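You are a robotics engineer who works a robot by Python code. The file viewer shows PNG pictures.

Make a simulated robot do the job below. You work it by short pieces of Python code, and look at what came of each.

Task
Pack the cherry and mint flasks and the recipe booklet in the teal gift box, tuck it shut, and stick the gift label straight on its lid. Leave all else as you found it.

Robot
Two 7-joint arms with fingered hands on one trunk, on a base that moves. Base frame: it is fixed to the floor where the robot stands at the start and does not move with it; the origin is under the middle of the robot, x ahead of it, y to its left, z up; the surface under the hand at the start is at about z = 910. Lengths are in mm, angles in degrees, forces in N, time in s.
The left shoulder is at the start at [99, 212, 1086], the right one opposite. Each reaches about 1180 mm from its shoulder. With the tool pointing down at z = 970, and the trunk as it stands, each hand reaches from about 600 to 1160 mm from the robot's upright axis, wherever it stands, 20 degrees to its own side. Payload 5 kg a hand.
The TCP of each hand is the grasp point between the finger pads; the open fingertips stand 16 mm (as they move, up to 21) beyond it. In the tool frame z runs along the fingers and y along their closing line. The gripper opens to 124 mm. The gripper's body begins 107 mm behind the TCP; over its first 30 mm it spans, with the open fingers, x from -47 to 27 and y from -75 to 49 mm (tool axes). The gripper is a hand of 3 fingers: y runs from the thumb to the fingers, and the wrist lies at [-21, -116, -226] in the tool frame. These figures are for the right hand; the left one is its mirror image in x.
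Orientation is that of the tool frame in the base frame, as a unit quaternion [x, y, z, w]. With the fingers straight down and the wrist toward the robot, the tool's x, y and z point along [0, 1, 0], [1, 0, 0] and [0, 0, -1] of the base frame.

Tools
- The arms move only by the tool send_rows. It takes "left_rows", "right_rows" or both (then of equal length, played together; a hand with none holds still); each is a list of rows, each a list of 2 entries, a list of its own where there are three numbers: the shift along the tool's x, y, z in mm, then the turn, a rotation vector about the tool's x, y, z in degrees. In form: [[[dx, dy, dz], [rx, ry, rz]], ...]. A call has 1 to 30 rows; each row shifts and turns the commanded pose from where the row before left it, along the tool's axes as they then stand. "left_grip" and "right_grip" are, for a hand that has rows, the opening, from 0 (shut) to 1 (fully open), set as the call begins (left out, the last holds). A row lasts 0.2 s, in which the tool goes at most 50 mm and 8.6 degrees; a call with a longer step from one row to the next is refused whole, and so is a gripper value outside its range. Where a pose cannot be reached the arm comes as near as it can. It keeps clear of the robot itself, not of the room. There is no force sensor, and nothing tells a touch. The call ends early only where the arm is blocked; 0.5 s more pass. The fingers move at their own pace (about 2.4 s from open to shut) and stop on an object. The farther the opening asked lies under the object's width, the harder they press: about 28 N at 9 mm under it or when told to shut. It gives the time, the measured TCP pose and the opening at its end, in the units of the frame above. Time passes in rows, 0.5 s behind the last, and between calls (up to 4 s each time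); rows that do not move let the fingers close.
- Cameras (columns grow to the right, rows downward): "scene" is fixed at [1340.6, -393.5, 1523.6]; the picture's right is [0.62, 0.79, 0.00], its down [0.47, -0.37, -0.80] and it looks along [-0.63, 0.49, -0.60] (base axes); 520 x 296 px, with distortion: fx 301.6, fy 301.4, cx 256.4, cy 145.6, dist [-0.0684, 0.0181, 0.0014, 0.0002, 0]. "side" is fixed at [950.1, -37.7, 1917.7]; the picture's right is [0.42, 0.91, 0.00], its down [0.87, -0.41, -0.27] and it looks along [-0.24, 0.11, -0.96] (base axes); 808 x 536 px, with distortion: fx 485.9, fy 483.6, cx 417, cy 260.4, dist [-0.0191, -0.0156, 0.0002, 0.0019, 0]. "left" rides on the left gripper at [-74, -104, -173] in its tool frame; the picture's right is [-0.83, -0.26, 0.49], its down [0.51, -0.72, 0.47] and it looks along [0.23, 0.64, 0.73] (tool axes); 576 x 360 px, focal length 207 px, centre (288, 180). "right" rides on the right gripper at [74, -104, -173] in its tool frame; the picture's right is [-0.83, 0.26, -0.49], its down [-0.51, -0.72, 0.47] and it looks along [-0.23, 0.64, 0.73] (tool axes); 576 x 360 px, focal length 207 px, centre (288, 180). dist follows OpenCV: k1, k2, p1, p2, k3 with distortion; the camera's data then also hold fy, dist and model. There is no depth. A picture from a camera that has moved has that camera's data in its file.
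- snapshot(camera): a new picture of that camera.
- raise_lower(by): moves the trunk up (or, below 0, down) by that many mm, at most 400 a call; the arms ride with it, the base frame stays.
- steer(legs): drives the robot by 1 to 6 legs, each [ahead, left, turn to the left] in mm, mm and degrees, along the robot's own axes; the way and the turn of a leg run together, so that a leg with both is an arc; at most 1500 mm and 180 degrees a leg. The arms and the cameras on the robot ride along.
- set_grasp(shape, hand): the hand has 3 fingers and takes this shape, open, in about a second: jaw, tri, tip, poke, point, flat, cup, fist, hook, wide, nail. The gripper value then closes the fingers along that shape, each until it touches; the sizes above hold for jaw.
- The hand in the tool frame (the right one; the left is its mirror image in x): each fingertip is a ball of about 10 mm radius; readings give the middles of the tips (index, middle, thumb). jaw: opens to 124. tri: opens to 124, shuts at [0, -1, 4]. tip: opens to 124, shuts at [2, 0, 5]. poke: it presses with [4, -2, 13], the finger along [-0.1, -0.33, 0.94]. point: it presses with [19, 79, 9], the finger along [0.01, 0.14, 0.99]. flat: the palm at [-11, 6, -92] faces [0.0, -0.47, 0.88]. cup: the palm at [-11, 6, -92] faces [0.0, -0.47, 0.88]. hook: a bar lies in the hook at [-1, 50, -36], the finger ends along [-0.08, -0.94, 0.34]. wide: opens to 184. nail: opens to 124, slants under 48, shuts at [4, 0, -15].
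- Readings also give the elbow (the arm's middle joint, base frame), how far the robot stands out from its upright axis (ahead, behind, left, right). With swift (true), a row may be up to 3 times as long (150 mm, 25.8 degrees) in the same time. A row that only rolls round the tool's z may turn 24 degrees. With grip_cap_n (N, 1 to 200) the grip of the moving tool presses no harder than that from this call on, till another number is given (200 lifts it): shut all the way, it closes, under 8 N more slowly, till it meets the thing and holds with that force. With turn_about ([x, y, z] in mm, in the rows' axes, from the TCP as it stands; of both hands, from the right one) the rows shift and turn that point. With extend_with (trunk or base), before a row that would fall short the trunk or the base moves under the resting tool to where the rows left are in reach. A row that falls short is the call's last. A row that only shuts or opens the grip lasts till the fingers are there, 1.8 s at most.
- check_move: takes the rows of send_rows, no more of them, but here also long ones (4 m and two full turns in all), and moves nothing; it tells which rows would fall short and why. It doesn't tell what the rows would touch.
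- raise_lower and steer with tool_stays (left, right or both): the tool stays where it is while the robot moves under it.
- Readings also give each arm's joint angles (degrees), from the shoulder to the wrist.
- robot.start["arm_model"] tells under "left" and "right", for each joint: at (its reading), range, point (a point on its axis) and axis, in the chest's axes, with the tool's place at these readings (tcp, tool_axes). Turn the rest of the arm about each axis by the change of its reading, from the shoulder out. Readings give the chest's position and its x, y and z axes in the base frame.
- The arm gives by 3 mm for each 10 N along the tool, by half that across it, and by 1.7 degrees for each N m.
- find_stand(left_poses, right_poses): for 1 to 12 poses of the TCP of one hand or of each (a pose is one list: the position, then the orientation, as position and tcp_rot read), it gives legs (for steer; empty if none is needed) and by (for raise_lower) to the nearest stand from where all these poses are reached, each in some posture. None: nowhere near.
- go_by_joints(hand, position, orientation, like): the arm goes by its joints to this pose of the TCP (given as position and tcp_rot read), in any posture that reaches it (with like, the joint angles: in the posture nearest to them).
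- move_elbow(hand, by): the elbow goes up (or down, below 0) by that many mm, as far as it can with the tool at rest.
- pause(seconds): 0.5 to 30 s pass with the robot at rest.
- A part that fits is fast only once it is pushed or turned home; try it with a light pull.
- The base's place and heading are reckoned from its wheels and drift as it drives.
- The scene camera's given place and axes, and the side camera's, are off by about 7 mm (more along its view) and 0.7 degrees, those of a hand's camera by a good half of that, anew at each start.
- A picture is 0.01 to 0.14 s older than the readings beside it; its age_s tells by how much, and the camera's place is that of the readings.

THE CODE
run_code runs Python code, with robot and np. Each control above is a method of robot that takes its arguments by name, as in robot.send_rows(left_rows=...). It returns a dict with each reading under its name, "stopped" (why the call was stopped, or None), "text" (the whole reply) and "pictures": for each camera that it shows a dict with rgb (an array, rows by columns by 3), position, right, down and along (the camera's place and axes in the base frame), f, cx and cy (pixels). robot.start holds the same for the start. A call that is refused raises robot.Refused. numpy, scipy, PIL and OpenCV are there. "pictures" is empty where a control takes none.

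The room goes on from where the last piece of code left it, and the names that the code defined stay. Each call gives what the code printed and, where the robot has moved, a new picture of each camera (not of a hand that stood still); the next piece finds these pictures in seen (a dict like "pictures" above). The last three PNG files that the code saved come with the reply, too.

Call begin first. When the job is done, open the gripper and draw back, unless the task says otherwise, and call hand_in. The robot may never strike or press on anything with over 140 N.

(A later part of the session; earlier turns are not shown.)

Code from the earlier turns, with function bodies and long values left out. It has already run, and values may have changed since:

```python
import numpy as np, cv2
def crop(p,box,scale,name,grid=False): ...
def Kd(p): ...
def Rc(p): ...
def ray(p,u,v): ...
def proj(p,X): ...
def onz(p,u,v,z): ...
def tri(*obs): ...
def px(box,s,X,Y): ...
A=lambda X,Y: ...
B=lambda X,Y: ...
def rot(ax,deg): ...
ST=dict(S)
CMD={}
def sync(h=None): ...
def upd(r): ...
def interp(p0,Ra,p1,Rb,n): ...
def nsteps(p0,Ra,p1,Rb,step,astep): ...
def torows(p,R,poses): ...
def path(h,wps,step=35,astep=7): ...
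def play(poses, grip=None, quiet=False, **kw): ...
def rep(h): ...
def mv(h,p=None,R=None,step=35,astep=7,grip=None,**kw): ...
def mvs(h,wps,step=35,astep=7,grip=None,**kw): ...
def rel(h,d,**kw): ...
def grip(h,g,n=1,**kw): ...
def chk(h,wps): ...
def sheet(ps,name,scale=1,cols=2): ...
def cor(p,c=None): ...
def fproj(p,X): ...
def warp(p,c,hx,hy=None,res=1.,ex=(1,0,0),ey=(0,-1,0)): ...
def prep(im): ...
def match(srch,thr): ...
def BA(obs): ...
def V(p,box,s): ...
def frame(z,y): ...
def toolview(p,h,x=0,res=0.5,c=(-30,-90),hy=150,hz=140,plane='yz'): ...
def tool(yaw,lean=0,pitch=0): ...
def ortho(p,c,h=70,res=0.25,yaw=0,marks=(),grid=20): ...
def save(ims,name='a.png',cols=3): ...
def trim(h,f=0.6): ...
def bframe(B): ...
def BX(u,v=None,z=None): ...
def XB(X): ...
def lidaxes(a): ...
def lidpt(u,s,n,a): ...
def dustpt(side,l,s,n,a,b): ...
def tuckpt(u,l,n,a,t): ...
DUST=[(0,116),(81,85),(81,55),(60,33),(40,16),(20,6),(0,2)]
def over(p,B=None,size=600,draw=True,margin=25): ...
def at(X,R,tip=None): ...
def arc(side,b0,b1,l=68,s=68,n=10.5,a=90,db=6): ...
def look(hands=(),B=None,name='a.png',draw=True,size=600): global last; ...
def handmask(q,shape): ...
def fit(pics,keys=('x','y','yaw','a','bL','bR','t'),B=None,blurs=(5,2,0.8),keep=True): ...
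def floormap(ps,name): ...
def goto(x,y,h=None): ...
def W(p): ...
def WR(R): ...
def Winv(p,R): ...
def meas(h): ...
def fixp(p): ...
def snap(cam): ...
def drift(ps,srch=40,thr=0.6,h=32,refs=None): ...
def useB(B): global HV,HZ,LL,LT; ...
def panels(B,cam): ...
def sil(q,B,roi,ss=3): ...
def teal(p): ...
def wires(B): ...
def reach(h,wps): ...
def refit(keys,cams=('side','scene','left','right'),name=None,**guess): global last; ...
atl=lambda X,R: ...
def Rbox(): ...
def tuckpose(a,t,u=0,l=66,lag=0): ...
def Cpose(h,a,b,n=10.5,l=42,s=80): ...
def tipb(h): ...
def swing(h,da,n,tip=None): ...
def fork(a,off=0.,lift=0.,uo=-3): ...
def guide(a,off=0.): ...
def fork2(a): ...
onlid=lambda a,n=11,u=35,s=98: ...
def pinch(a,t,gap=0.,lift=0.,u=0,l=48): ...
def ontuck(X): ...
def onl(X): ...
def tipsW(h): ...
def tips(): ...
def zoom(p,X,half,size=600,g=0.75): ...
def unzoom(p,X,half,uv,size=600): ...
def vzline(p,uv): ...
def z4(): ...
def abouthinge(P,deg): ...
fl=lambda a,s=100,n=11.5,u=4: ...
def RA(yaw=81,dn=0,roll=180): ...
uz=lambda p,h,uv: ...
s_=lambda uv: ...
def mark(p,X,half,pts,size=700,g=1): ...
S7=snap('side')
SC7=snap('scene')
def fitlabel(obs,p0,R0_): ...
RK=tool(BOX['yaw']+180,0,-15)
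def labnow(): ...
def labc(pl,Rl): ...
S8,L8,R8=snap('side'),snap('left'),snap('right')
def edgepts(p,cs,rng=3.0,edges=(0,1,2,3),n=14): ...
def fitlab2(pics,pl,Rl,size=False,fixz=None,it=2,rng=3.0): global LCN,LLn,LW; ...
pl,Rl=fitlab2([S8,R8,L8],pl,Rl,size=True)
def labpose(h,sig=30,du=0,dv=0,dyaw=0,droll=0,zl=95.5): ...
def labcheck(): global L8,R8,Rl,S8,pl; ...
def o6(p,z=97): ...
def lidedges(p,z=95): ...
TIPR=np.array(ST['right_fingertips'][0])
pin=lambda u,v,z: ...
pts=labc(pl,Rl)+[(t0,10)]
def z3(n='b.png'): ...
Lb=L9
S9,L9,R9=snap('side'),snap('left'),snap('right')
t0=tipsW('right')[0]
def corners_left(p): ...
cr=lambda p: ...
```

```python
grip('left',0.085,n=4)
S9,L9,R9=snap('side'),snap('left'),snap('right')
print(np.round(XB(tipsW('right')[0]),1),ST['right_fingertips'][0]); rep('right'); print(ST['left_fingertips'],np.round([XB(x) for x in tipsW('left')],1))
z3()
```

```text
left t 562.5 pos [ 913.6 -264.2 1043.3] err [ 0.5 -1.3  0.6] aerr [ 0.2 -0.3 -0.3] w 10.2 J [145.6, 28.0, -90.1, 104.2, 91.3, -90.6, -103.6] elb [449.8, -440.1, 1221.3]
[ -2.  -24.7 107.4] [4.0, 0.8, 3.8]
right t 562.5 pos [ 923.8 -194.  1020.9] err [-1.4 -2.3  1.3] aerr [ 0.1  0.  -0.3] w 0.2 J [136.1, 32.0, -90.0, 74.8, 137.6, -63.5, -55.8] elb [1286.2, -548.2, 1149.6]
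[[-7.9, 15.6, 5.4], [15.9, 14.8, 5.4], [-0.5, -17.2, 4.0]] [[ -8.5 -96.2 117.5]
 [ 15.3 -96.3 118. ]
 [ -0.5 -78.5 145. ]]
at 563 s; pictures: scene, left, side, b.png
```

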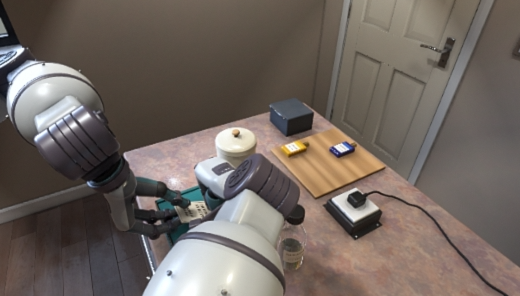

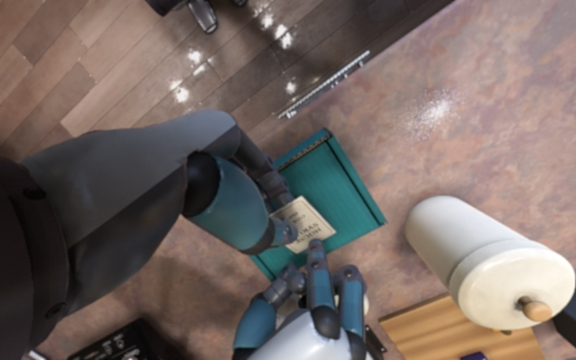

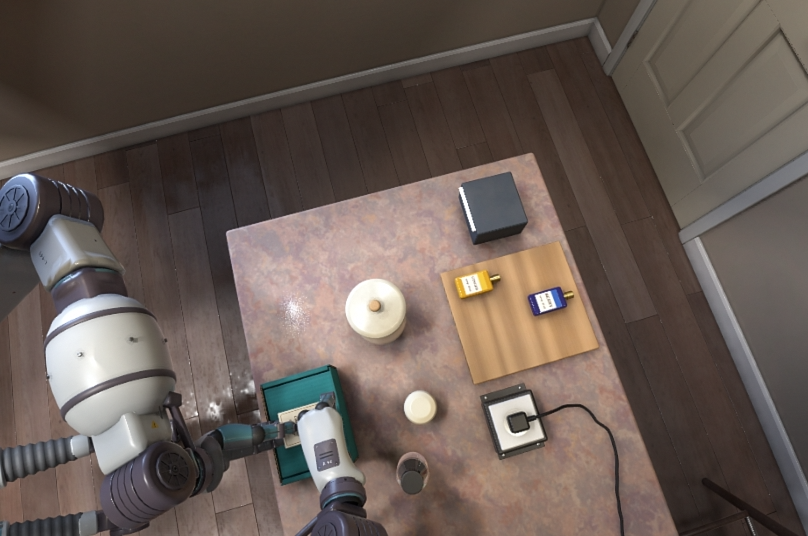

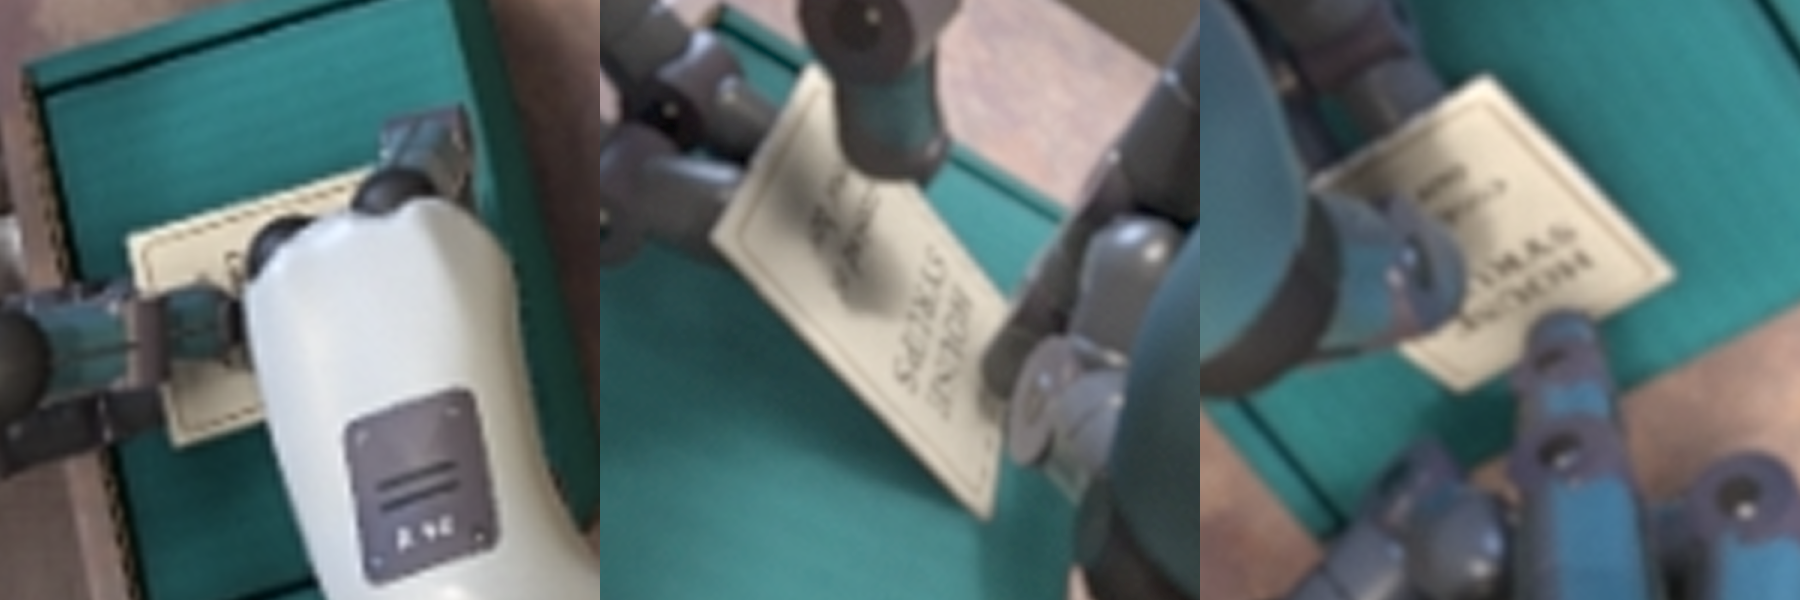

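```python
mvs('right',[pin(-1.5,-23.5,105.2)],step=1.3,quiet=True)
p,R=CMD['left']
Lp=path('left',[(p+Rbox()@np.array([0,-20,0]),R)],step=1.5)
Rp=interp(*CMD['right'],*pin(-1.5,-23.5,103.7),len(Lp))
play({'left':Lp,'right':Rp})
S9,L9,R9=snap('side'),snap('left'),snap('right')
print(np.round(XB(tipsW('right')[0]),1),ST['right_fingertips'][0])
z3()
```

```text
left t 566.9 pos [ 910.3 -283.6 1044.2] err [ 0.1 -0.9  1.5] aerr [ 0.2 -0.3 -0.2] w 9.4 J [145.7, 28.6, -89.4, 107.0, 91.7, -91.2, -101.4] elb [446.4, -441.6, 1222.4]
right t 566.9 pos [ 924.3 -193.4 1016. ] err [-0.9 -2.1 -1.1] aerr [-0.1 -0.3 -0.3] w 0.2 J [135.9, 32.1, -90.0, 75.1, 137.3, -63.4, -55.6] elb [1285.2, -549.4, 1148.6]
[ -1.4 -25.4 102.1] [5.3, 0.5, 4.2]
at 567 s; pictures: scene, right, left, side, b.png
```

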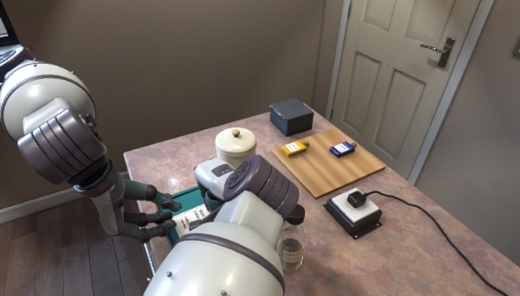

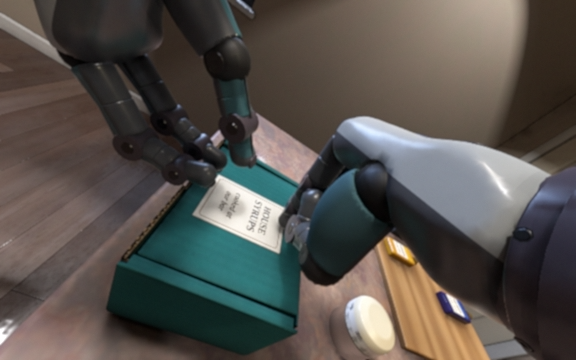

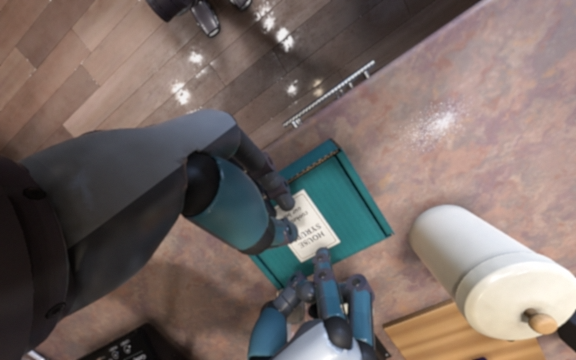

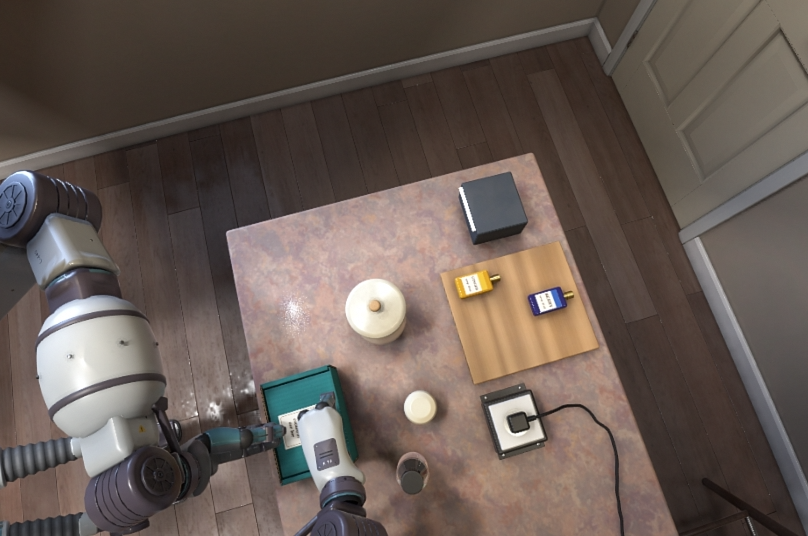

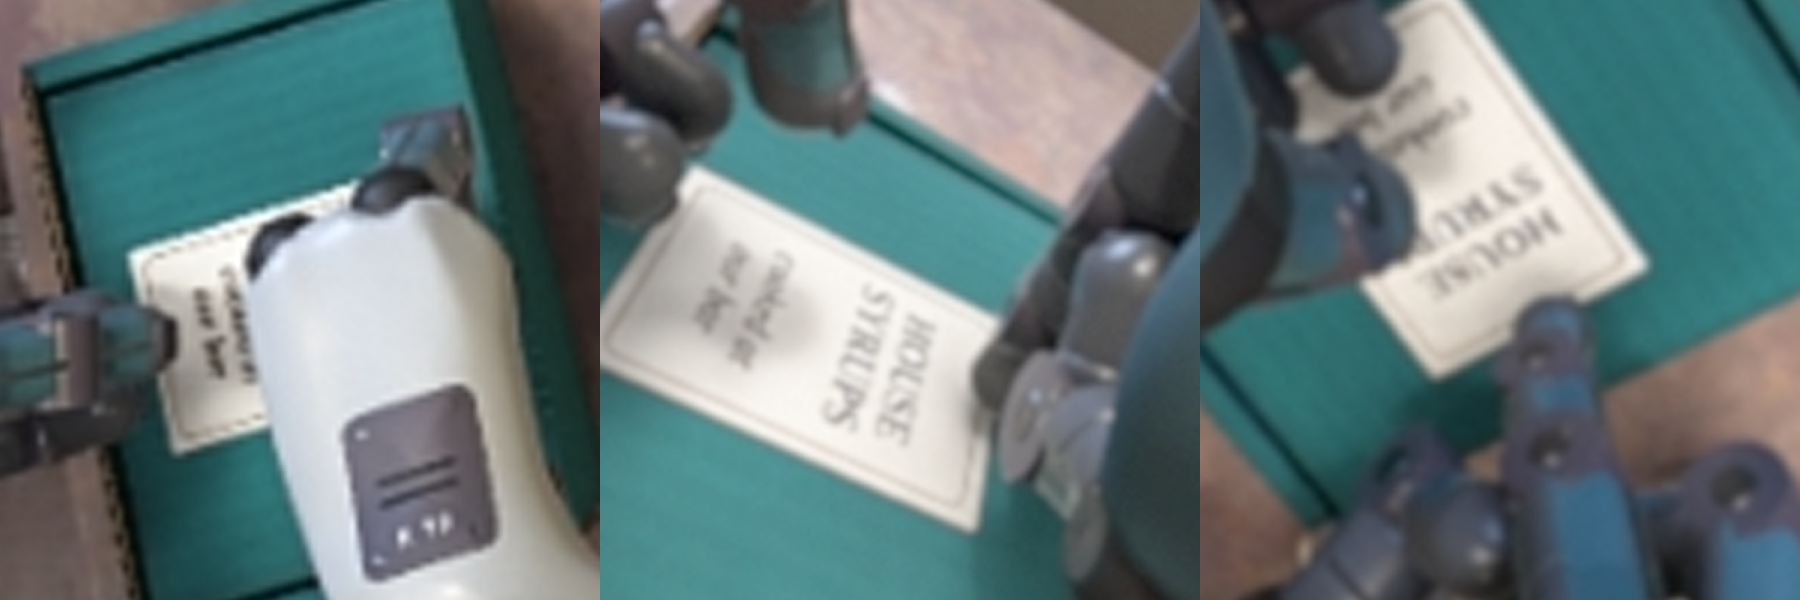

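```python
p,R=CMD['left']
mvs('left',[(p+Rbox()@np.array([0,-25,8]),R),(p+Rbox()@np.array([-20,-70,40]),R)],step=10)
mvs('right',[pin(-1.5,-23.5,125),pin(100,-30,160)],step=10)
S8,L8,R8=snap('side'),snap('left'),snap('right')
pl,Rl=fitlab2([S8,R8,L8],BX(-1.5,-62,94),Rbox(),rng=3.5)
def labflat(p,z=94):
    E=edgepts(p,labc(pl,Rl),2.5,n=24); q=cor(p); out=[]
    for e in range(4):
        P=np.array([XB(onz(q,m[0],m[1],910+z)) for k,m in E if k==e])
        if len(P)<6: out.append(None); continue
        k=np.polyfit(P[:,1],P[:,0],1) if e%2==0 else np.polyfit(P[:,0],P[:,1],1)
        out.append((round(float(P[:,e%2].mean()),1),round(float(np.degrees(k[0])*(-1 if e%2==0 else 1)),2)))
    return out
print(labflat(S8),lidedges(S8,94))
save([o6(S8,94),o6(R8,94),o6(L8,94)],'b.png')
```

```text
left t 569.2 pos [ 880.5 -350.7 1083. ] err [-0.1 -1.5  0.3] aerr [ 0.2 -0.4 -0.4] w 9.4 J [148.0, 32.3, -86.1, 115.9, 96.0, -94.3, -95.8] elb [416.1, -462.0, 1248.3]
right t 572.3 pos [1024.3 -212.9 1074.8] err [-0.5 -0.8  1.4] aerr [ 0.  -0.2 -0.1] w 0.2 J [134.5, 38.7, -85.2, 73.3, 137.1, -72.5, -58.3] elb [1328.2, -587.0, 1167.7]
n [56, 56, 51] rms 0.6 size 61.5 85.4
centre [  1.2 -65.2  91.4] yaw/pitch/roll [0.5 3.6 1.4]
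[[-29.2, -108.1, 89.4], [-29.9, -22.9, 94.8], [31.5, -22.3, 93.4], [32.2, -107.5, 87.9]]
[(-28.4, 0.57), (-23.3, 0.79), (32.0, 0.2), (-107.8, 0.94)] [(-80.8, 0.26), (78.3, -1.11)]
at 572 s; pictures: scene, right, left, side, b.png
```

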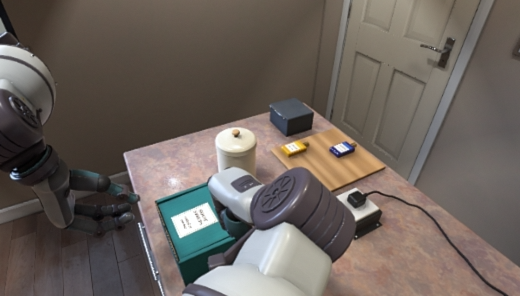

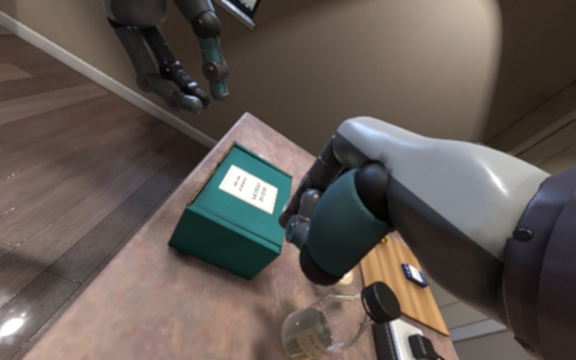

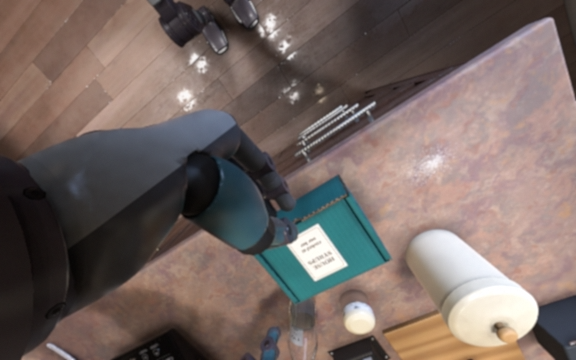

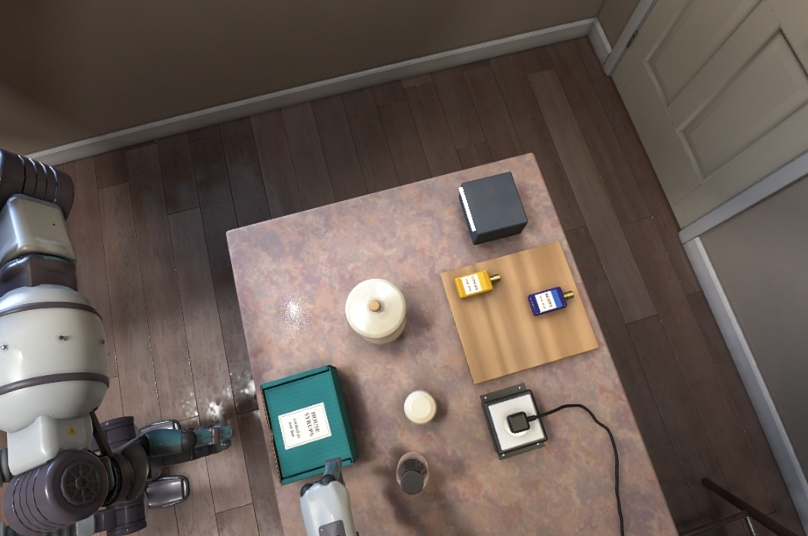

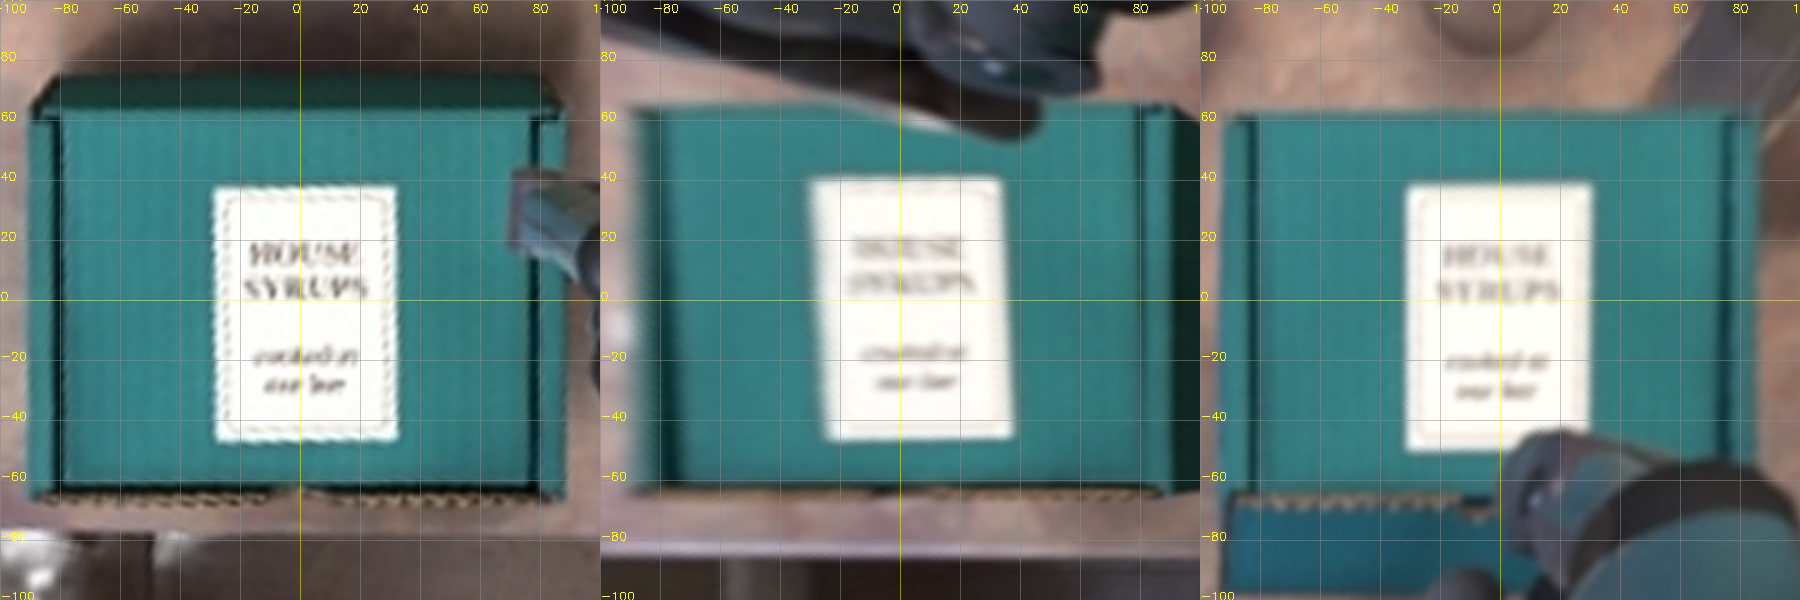

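```python
SC8=snap('scene')
mv('left',BX(-60,-200,130),RA(82,25),step=15)
L10=snap('left')
save([zoom(SC7,BX(-60,-100,93),22,500,.7),zoom(SC8,BX(-60,-100,93),22,500,.7),zoom(R8,BX(-40,-100,93),35,500,.7),zoom(S7,BX(0,-120,93),25,500,.7),zoom(S8,BX(0,-120,93),25,500,.7),zoom(L10,BX(-20,-110,93),60,500,.7)],'b.png',3)
```

```text
left t 573.7 pos [ 839.2 -364.  1039.6] err [-0.1 -0.9 -0.4] aerr [ 0.3 -0.1 -0.2] w 9.4 J [144.4, 38.5, -89.1, 129.3, 80.9, -91.5, -87.9] elb [369.4, -476.7, 1225.7]
at 574 s; pictures: scene, left, side, b.png
```

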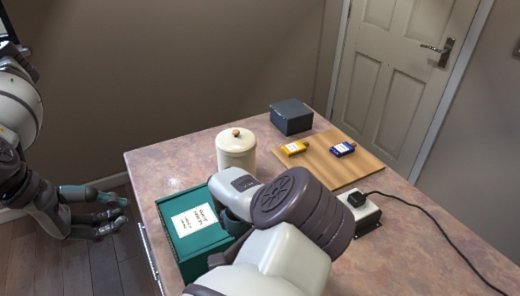

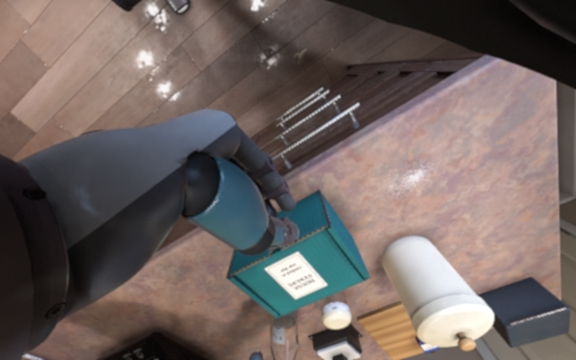

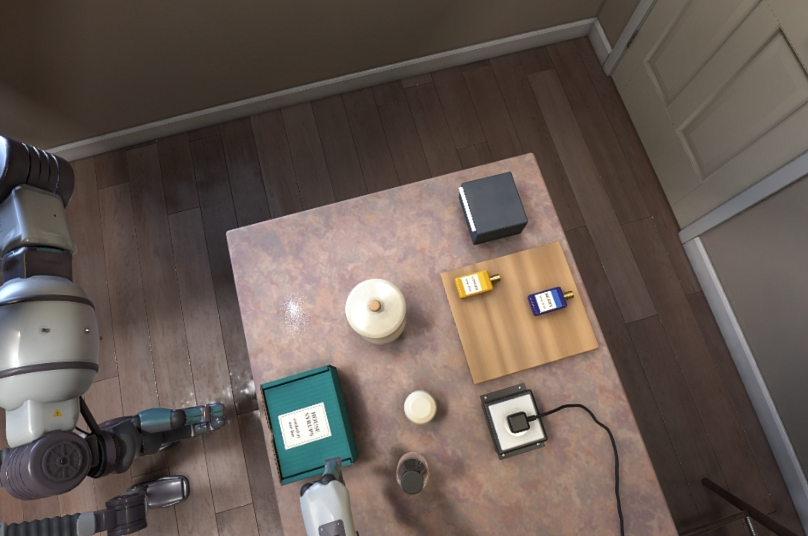

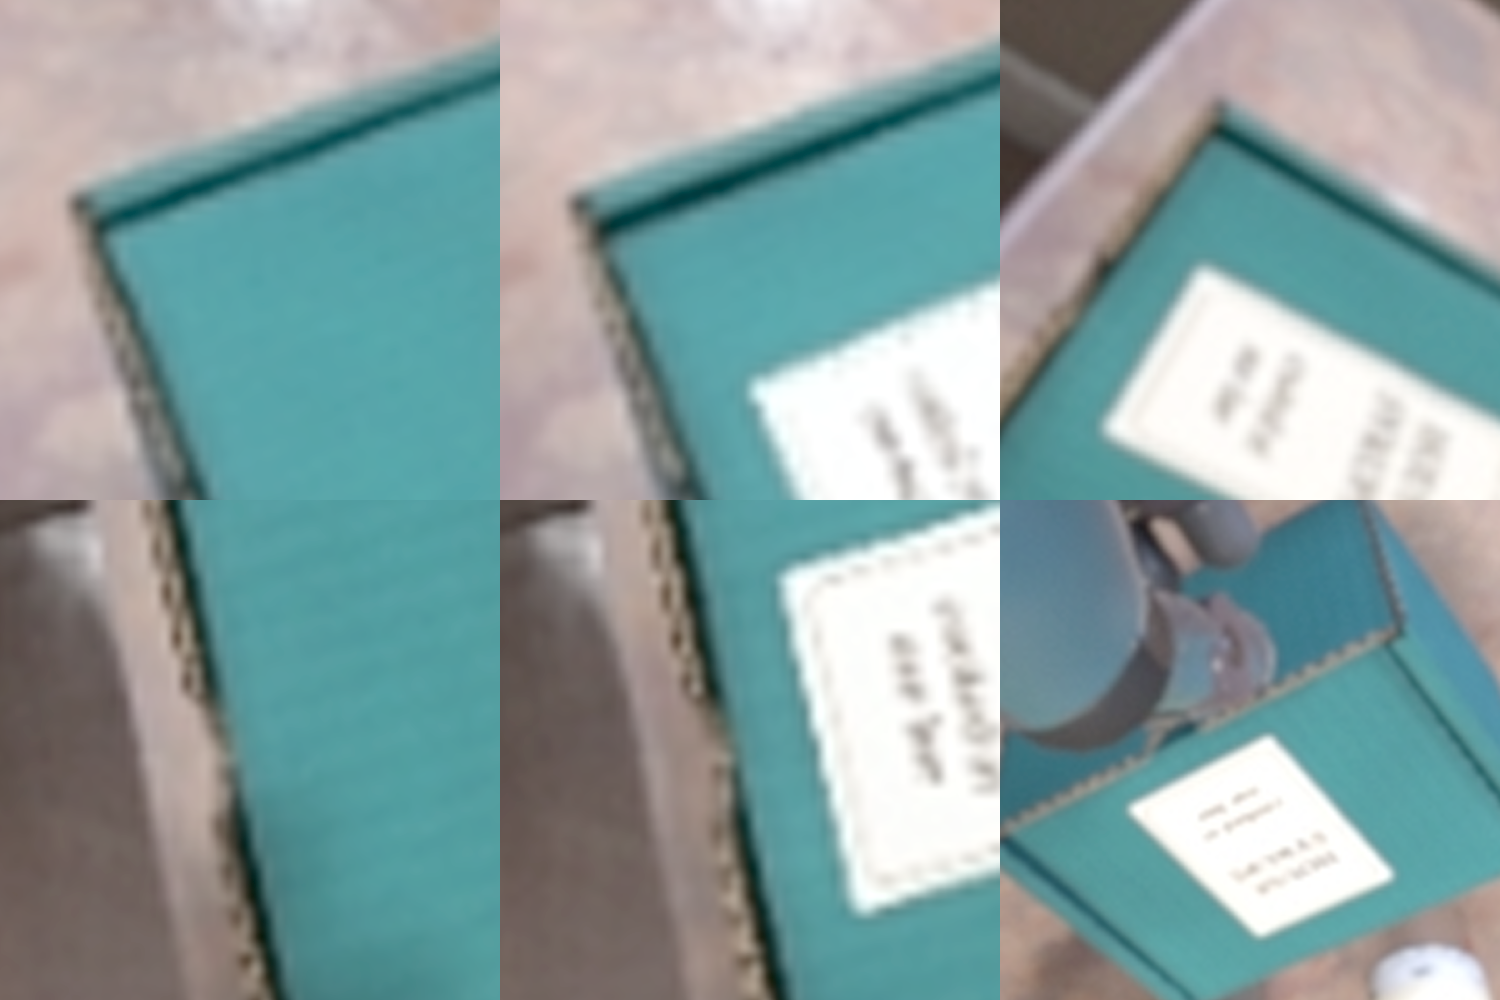

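```python
def nearz(p):
    # height of the label's near edge and far edge, taking their v as fixed
    E=edgepts(p,labc(pl,Rl),4.0,n=20); q=cor(p); out=[]
    for e,v0 in ((3,-107.8),(1,-22.8)):
        zs=[]
        for k,m in E:
            if k==e:
                o,r=ray(q,*m); o=XB(o); r=Rbox().T@r; zs.append((o+r*(v0-o[1])/r[1])[2])
        out.append(round(float(np.median(zs)),1) if len(zs)>3 else None)
    return out
print('start',nearz(L10))
def press(u,v,zc,deep,hold=1.0,lift=True):
    mvs('right',[pin(u,v,zc+14)],step=12,quiet=True)
    mvs('right',[pin(u,v,zc+3)],step=4,quiet=True); e0=meas('right')[0][2]-CMD['right'][0][2]
    mvs('right',[pin(u,v,zc-deep)],step=1.2,quiet=True); upd(robot.pause(seconds=hold))
    t=XB(tipsW('right')[0]); q=snap('left')
    print((u,v),'cmd z',zc-deep,'tip',np.round(t,1),'free err',round(e0,1),'err',round(meas('right')[0][2]-CMD['right'][0][2],1),ST['right_fingertips'][0],'label z',nearz(q))
    if lift: mvs('right',[pin(u,v,zc+14)],step=5,quiet=True)
    return q
mvs('right',[pin(2,-40,135)],step=15,quiet=True)
q=press(2,-40,102,3)
q2=snap('left'); print('after',nearz(q2))
save([zoom(x,BX(0,-75,93),55,600,.8) for x in (L10,q,q2)],'b.png')
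```

```text
start [88.2, 94.2]
(2, -40) cmd z 99 tip [  1.3 -40.4 100.8] free err 0.6 err 2.2 [4.0, 0.7, 4.1] label z [87.0, 93.8]
after [85.6, 93.5]
at 581 s; pictures: scene, right, side, b.png
```

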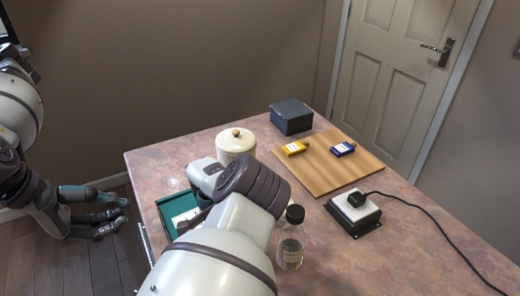

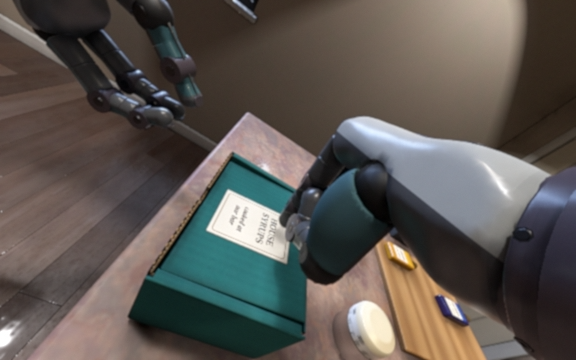

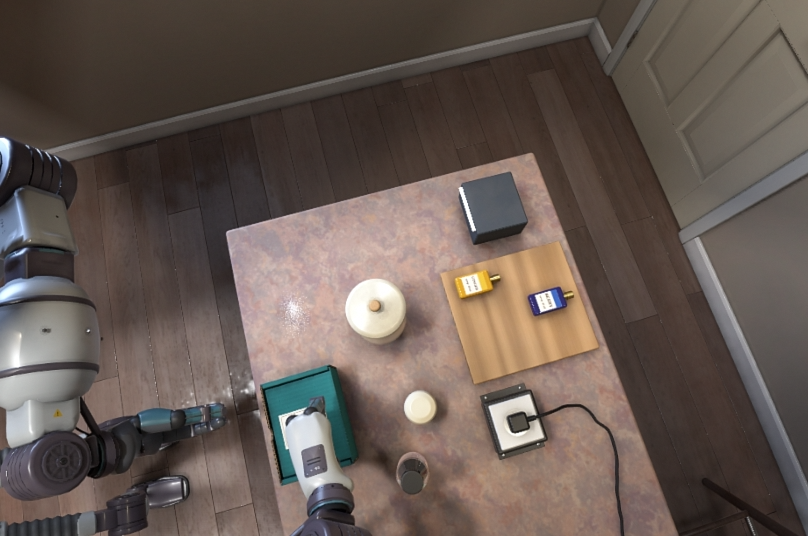

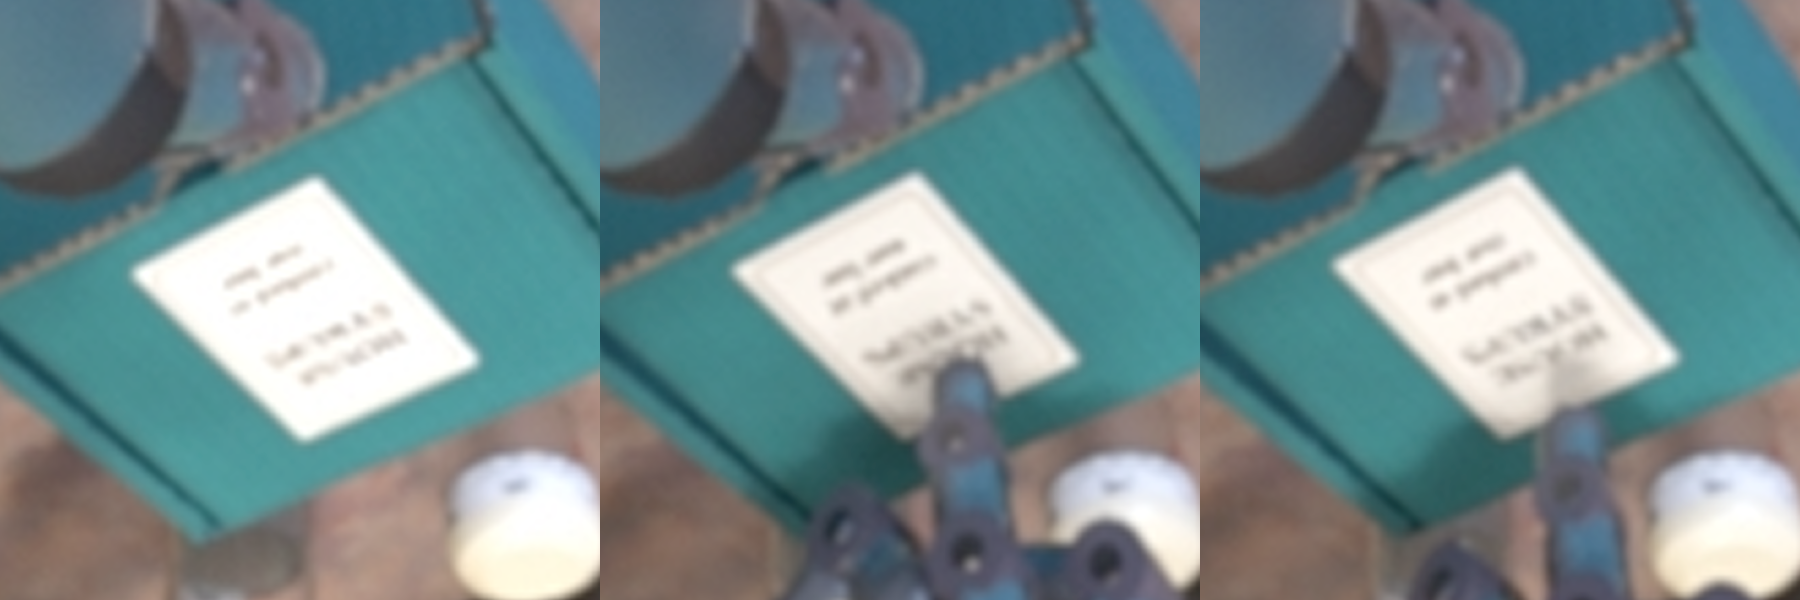

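```python
mvs('right',[pin(2,-40,135),pin(110,-40,150)],step=15,quiet=True)
qa=snap('left'); Ra_=snap('right'); print(ST['time'],nearz(qa))
upd(robot.pause(seconds=30))
qb=snap('left'); Rb_=snap('right'); print(ST['time'],nearz(qb))
S8=snap('side')
pl,Rl=fitlab2([S8,Rb_,qb],pl,Rl,rng=3.5)
save([zoom(Ra_,BX(0,-70,93),60,600,.8),zoom(Rb_,BX(0,-70,93),60,600,.8),zoom(qb,BX(0,-110,93),40,600,.8)],'b.png')
```

```text
583.4 [85.6, 93.6]
613.4 [85.6, 93.5]
n [56, 56, 56] rms 0.54 size 61.5 85.4
centre [  2.3 -65.5  90.1] yaw/pitch/roll [0.6 5.  0.5]
[[-28.0, -108.4, 86.6], [-28.9, -23.3, 94.1], [32.5, -22.6, 93.6], [33.5, -107.7, 86.1]]
at 613 s; pictures: scene, right, side, b.png
```

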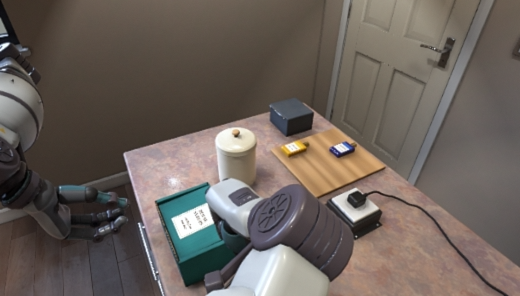

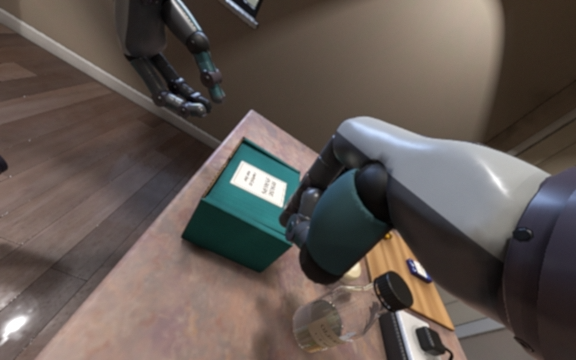

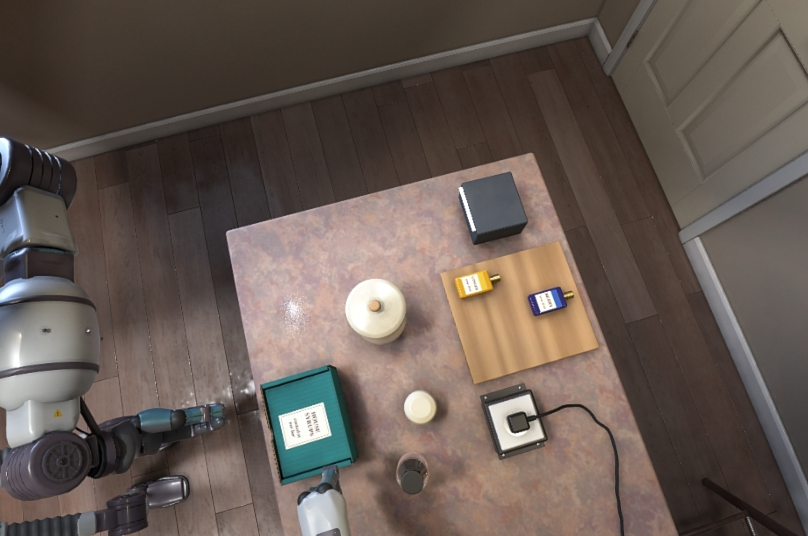

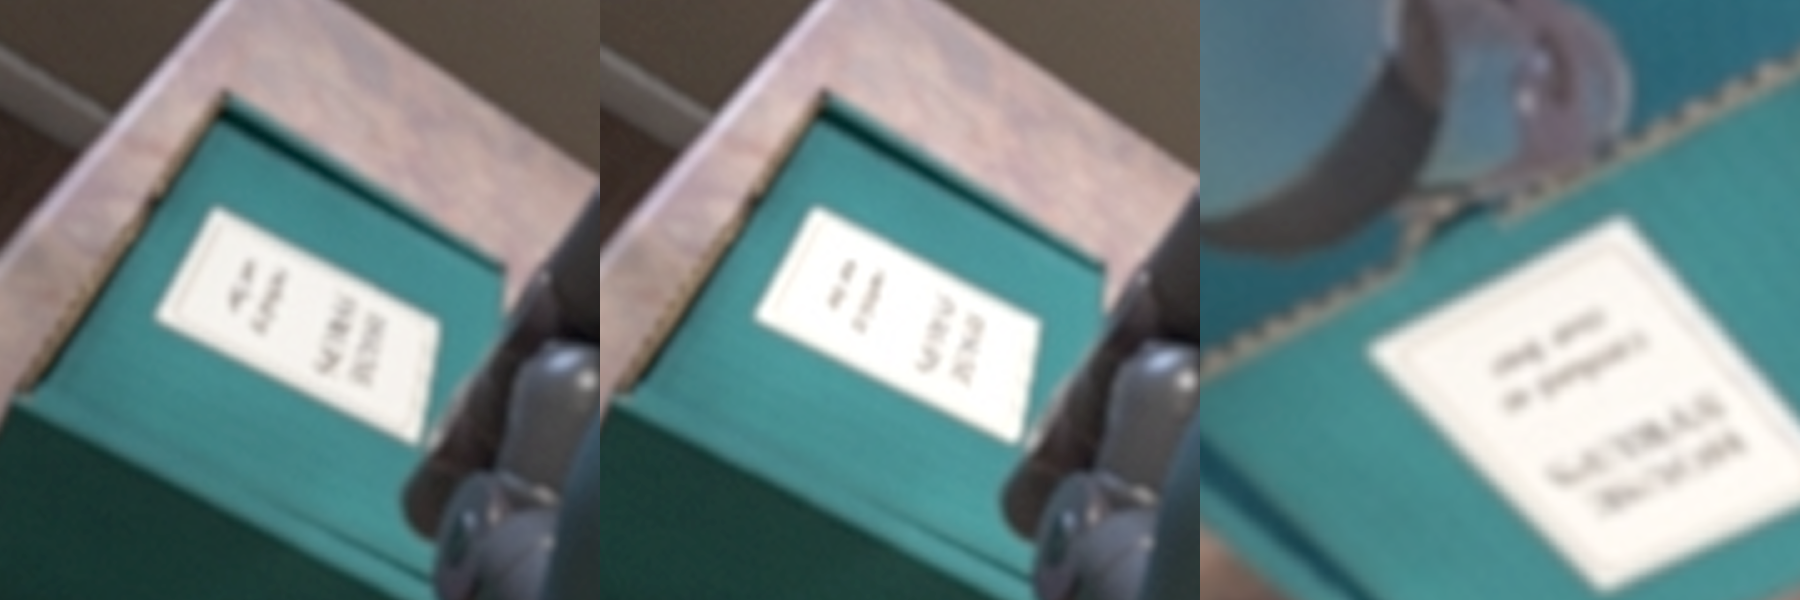

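```python
print(DUST, labflat(S8,90))
mvs('right',[pin(2,-65,135)],step=15,quiet=True)
q=press(2,-65,98.7,3,hold=1.5)
q2=snap('left'); print('after',nearz(q2))
save([zoom(x,BX(0,-75,93),55,600,.8) for x in (qb,q,q2)],'b.png')
```

```text
[(0, 116), (81, 85), (81, 55), (60, 33), (40, 16), (20, 6), (0, 2)] [(-28.5, 0.65), (-23.9, 0.72), (32.0, 0.14), (-107.9, 0.72)]
(2, -65) cmd z 95.7 tip [  1.9 -65.2  97.4] free err 0.3 err 1.8 [4.1, 1.2, 4.0] label z [84.1, 92.7]
after [84.1, 92.8]
at 621 s; pictures: scene, right, side, b.png
```

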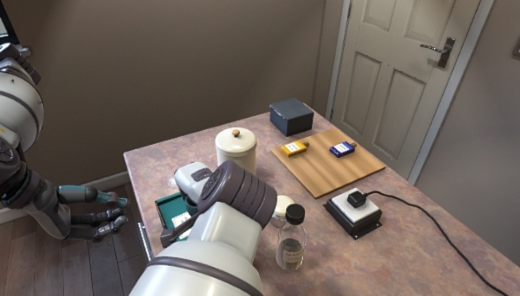

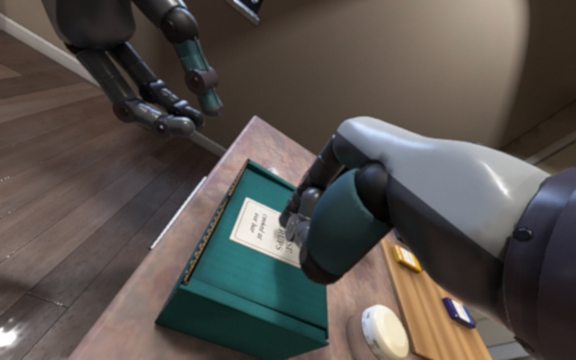

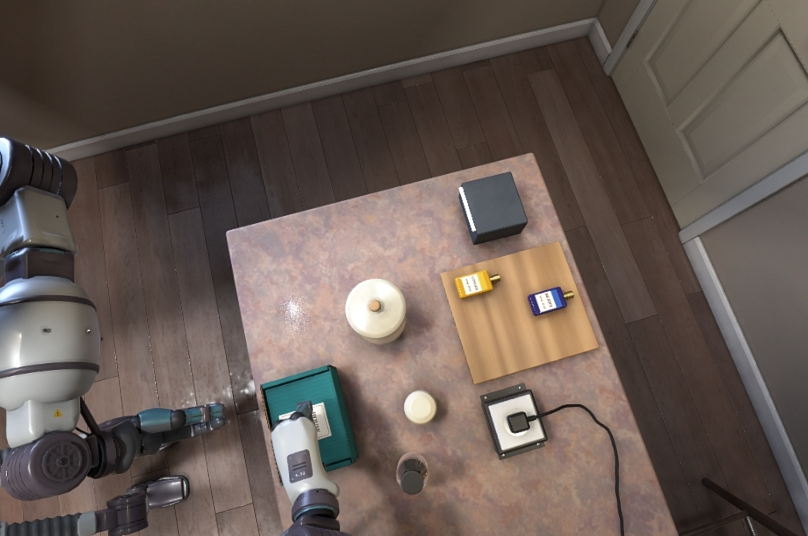

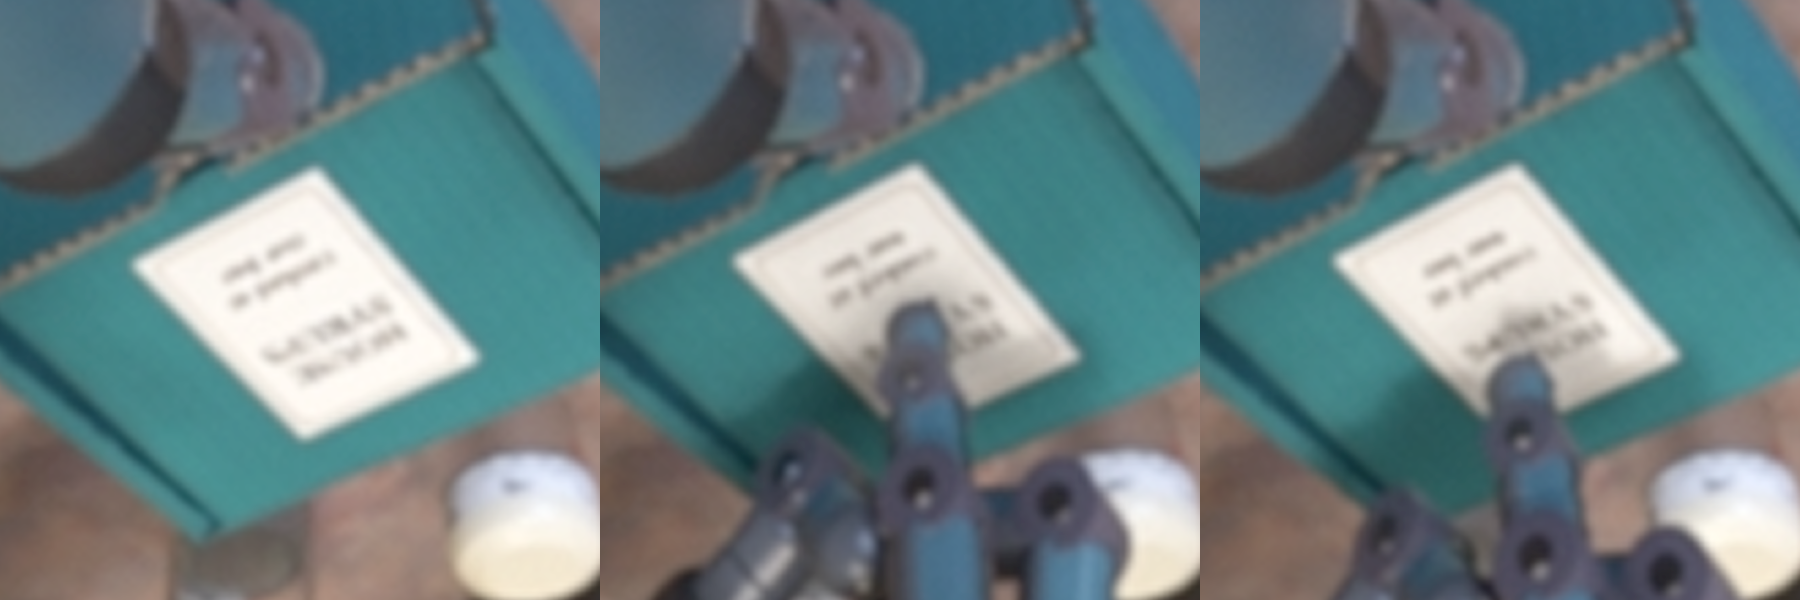

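```python
q=press(2,-65,97.6,4.0,hold=1.0)
q2=snap('left'); print('after',nearz(q2))
```

```text
(2, -65) cmd z 93.6 tip [  2.5 -63.6  99.8] free err -1.1 err 5.5 [4.2, 1.7, 3.3] label z [84.1, 92.6]
after [84.1, 92.9]
at 627 s; pictures: scene, side
```

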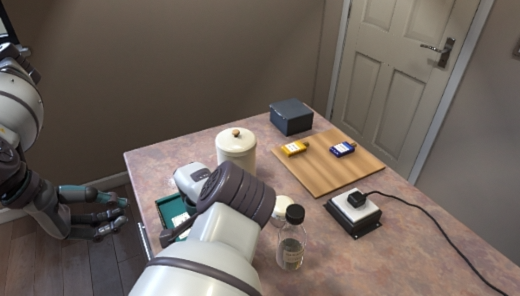

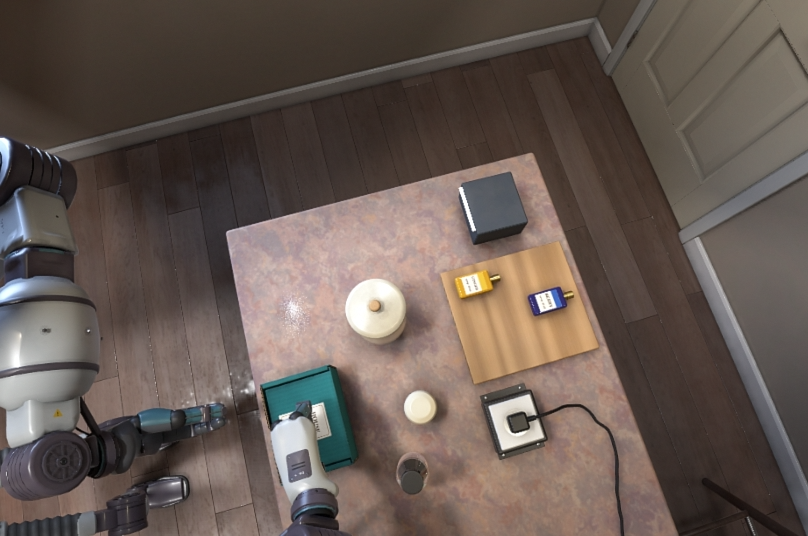

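```python
zl=lambda v:92.8+(v+23)*0.102+9.3
for u,v in ((22,-34),(-18,-34),(-18,-65),(-18,-96),(2,-96),(22,-96),(22,-65)):
    q=press(u,v,round(zl(v),1),2.8,hold=0.5)
mvs('right',[pin(22,-65,135),pin(115,-40,150)],step=15)
S8,L8,R8=snap('side'),snap('left'),snap('right')
pl,Rl=fitlab2([S8,R8,L8],pl,Rl,rng=3.5); print(labflat(S8,89),lidedges(S8,90))
save([o6(S8,90),zoom(R8,BX(0,-70,93),70,600,.8),zoom(L8,BX(0,-75,93),75,600,.8)],'b.png')
```

```text
(22, -34) cmd z 98.2 tip [ 20.5 -35.1  99.6] free err 1.0 err 2.2 [5.3, 1.2, 4.7] label z [84.3, 92.7]
(-18, -34) cmd z 98.2 tip [-20.3 -33.9 100.4] free err 0.1 err 2.3 [4.5, 2.2, 4.2] label z [84.3, None]
(-18, -65) cmd z 95.0 tip [-19.3 -65.7  97.5] free err 1.0 err 3.0 [4.1, 1.2, 4.4] label z [84.2, None]
(-18, -96) cmd z 91.9 tip [-18.2 -96.9  96.6] free err 1.6 err 4.6 [5.8, 0.7, 3.6] label z [84.1, 89.7]
(2, -96) cmd z 91.9 tip [  2.8 -95.1  96.3] free err 1.5 err 5.2 [4.3, 0.2, 4.4] label z [84.1, 90.6]
(22, -96) cmd z 91.9 tip [ 23.  -94.9  96.1] free err 2.2 err 5.0 [4.3, 0.2, 4.4] label z [84.1, 92.9]
(22, -65) cmd z 95.0 tip [ 20.3 -64.2  98.6] free err 3.4 err 3.8 [5.0, 1.6, 4.1] label z [84.3, 93.0]
right t 663.3 pos [1037.8 -224.3 1066.9] err [-0.4 -0.3  3.5] aerr [-0.  -0.  -0.3] w 0.2 J [128.4, 39.6, -72.8, 75.2, 129.0, -77.3, -53.7] elb [1338.9, -586.6, 1118.8]
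n [56, 56, 56] rms 0.63 size 61.5 85.4
centre [  2.3 -65.7  90.2] yaw/pitch/roll [0.5 5.1 0.9]
[[-28.1, -108.6, 87.0], [-28.8, -23.5, 94.5], [32.7, -22.9, 93.5], [33.4, -108.0, 86.0]]
[(-28.5, 0.62), (-24.0, 0.75), (32.0, 0.14), (-107.8, 0.7)] [(-81.0, 0.36), (78.0, -0.26)]
at 663 s; pictures: scene, right, side, b.png
```

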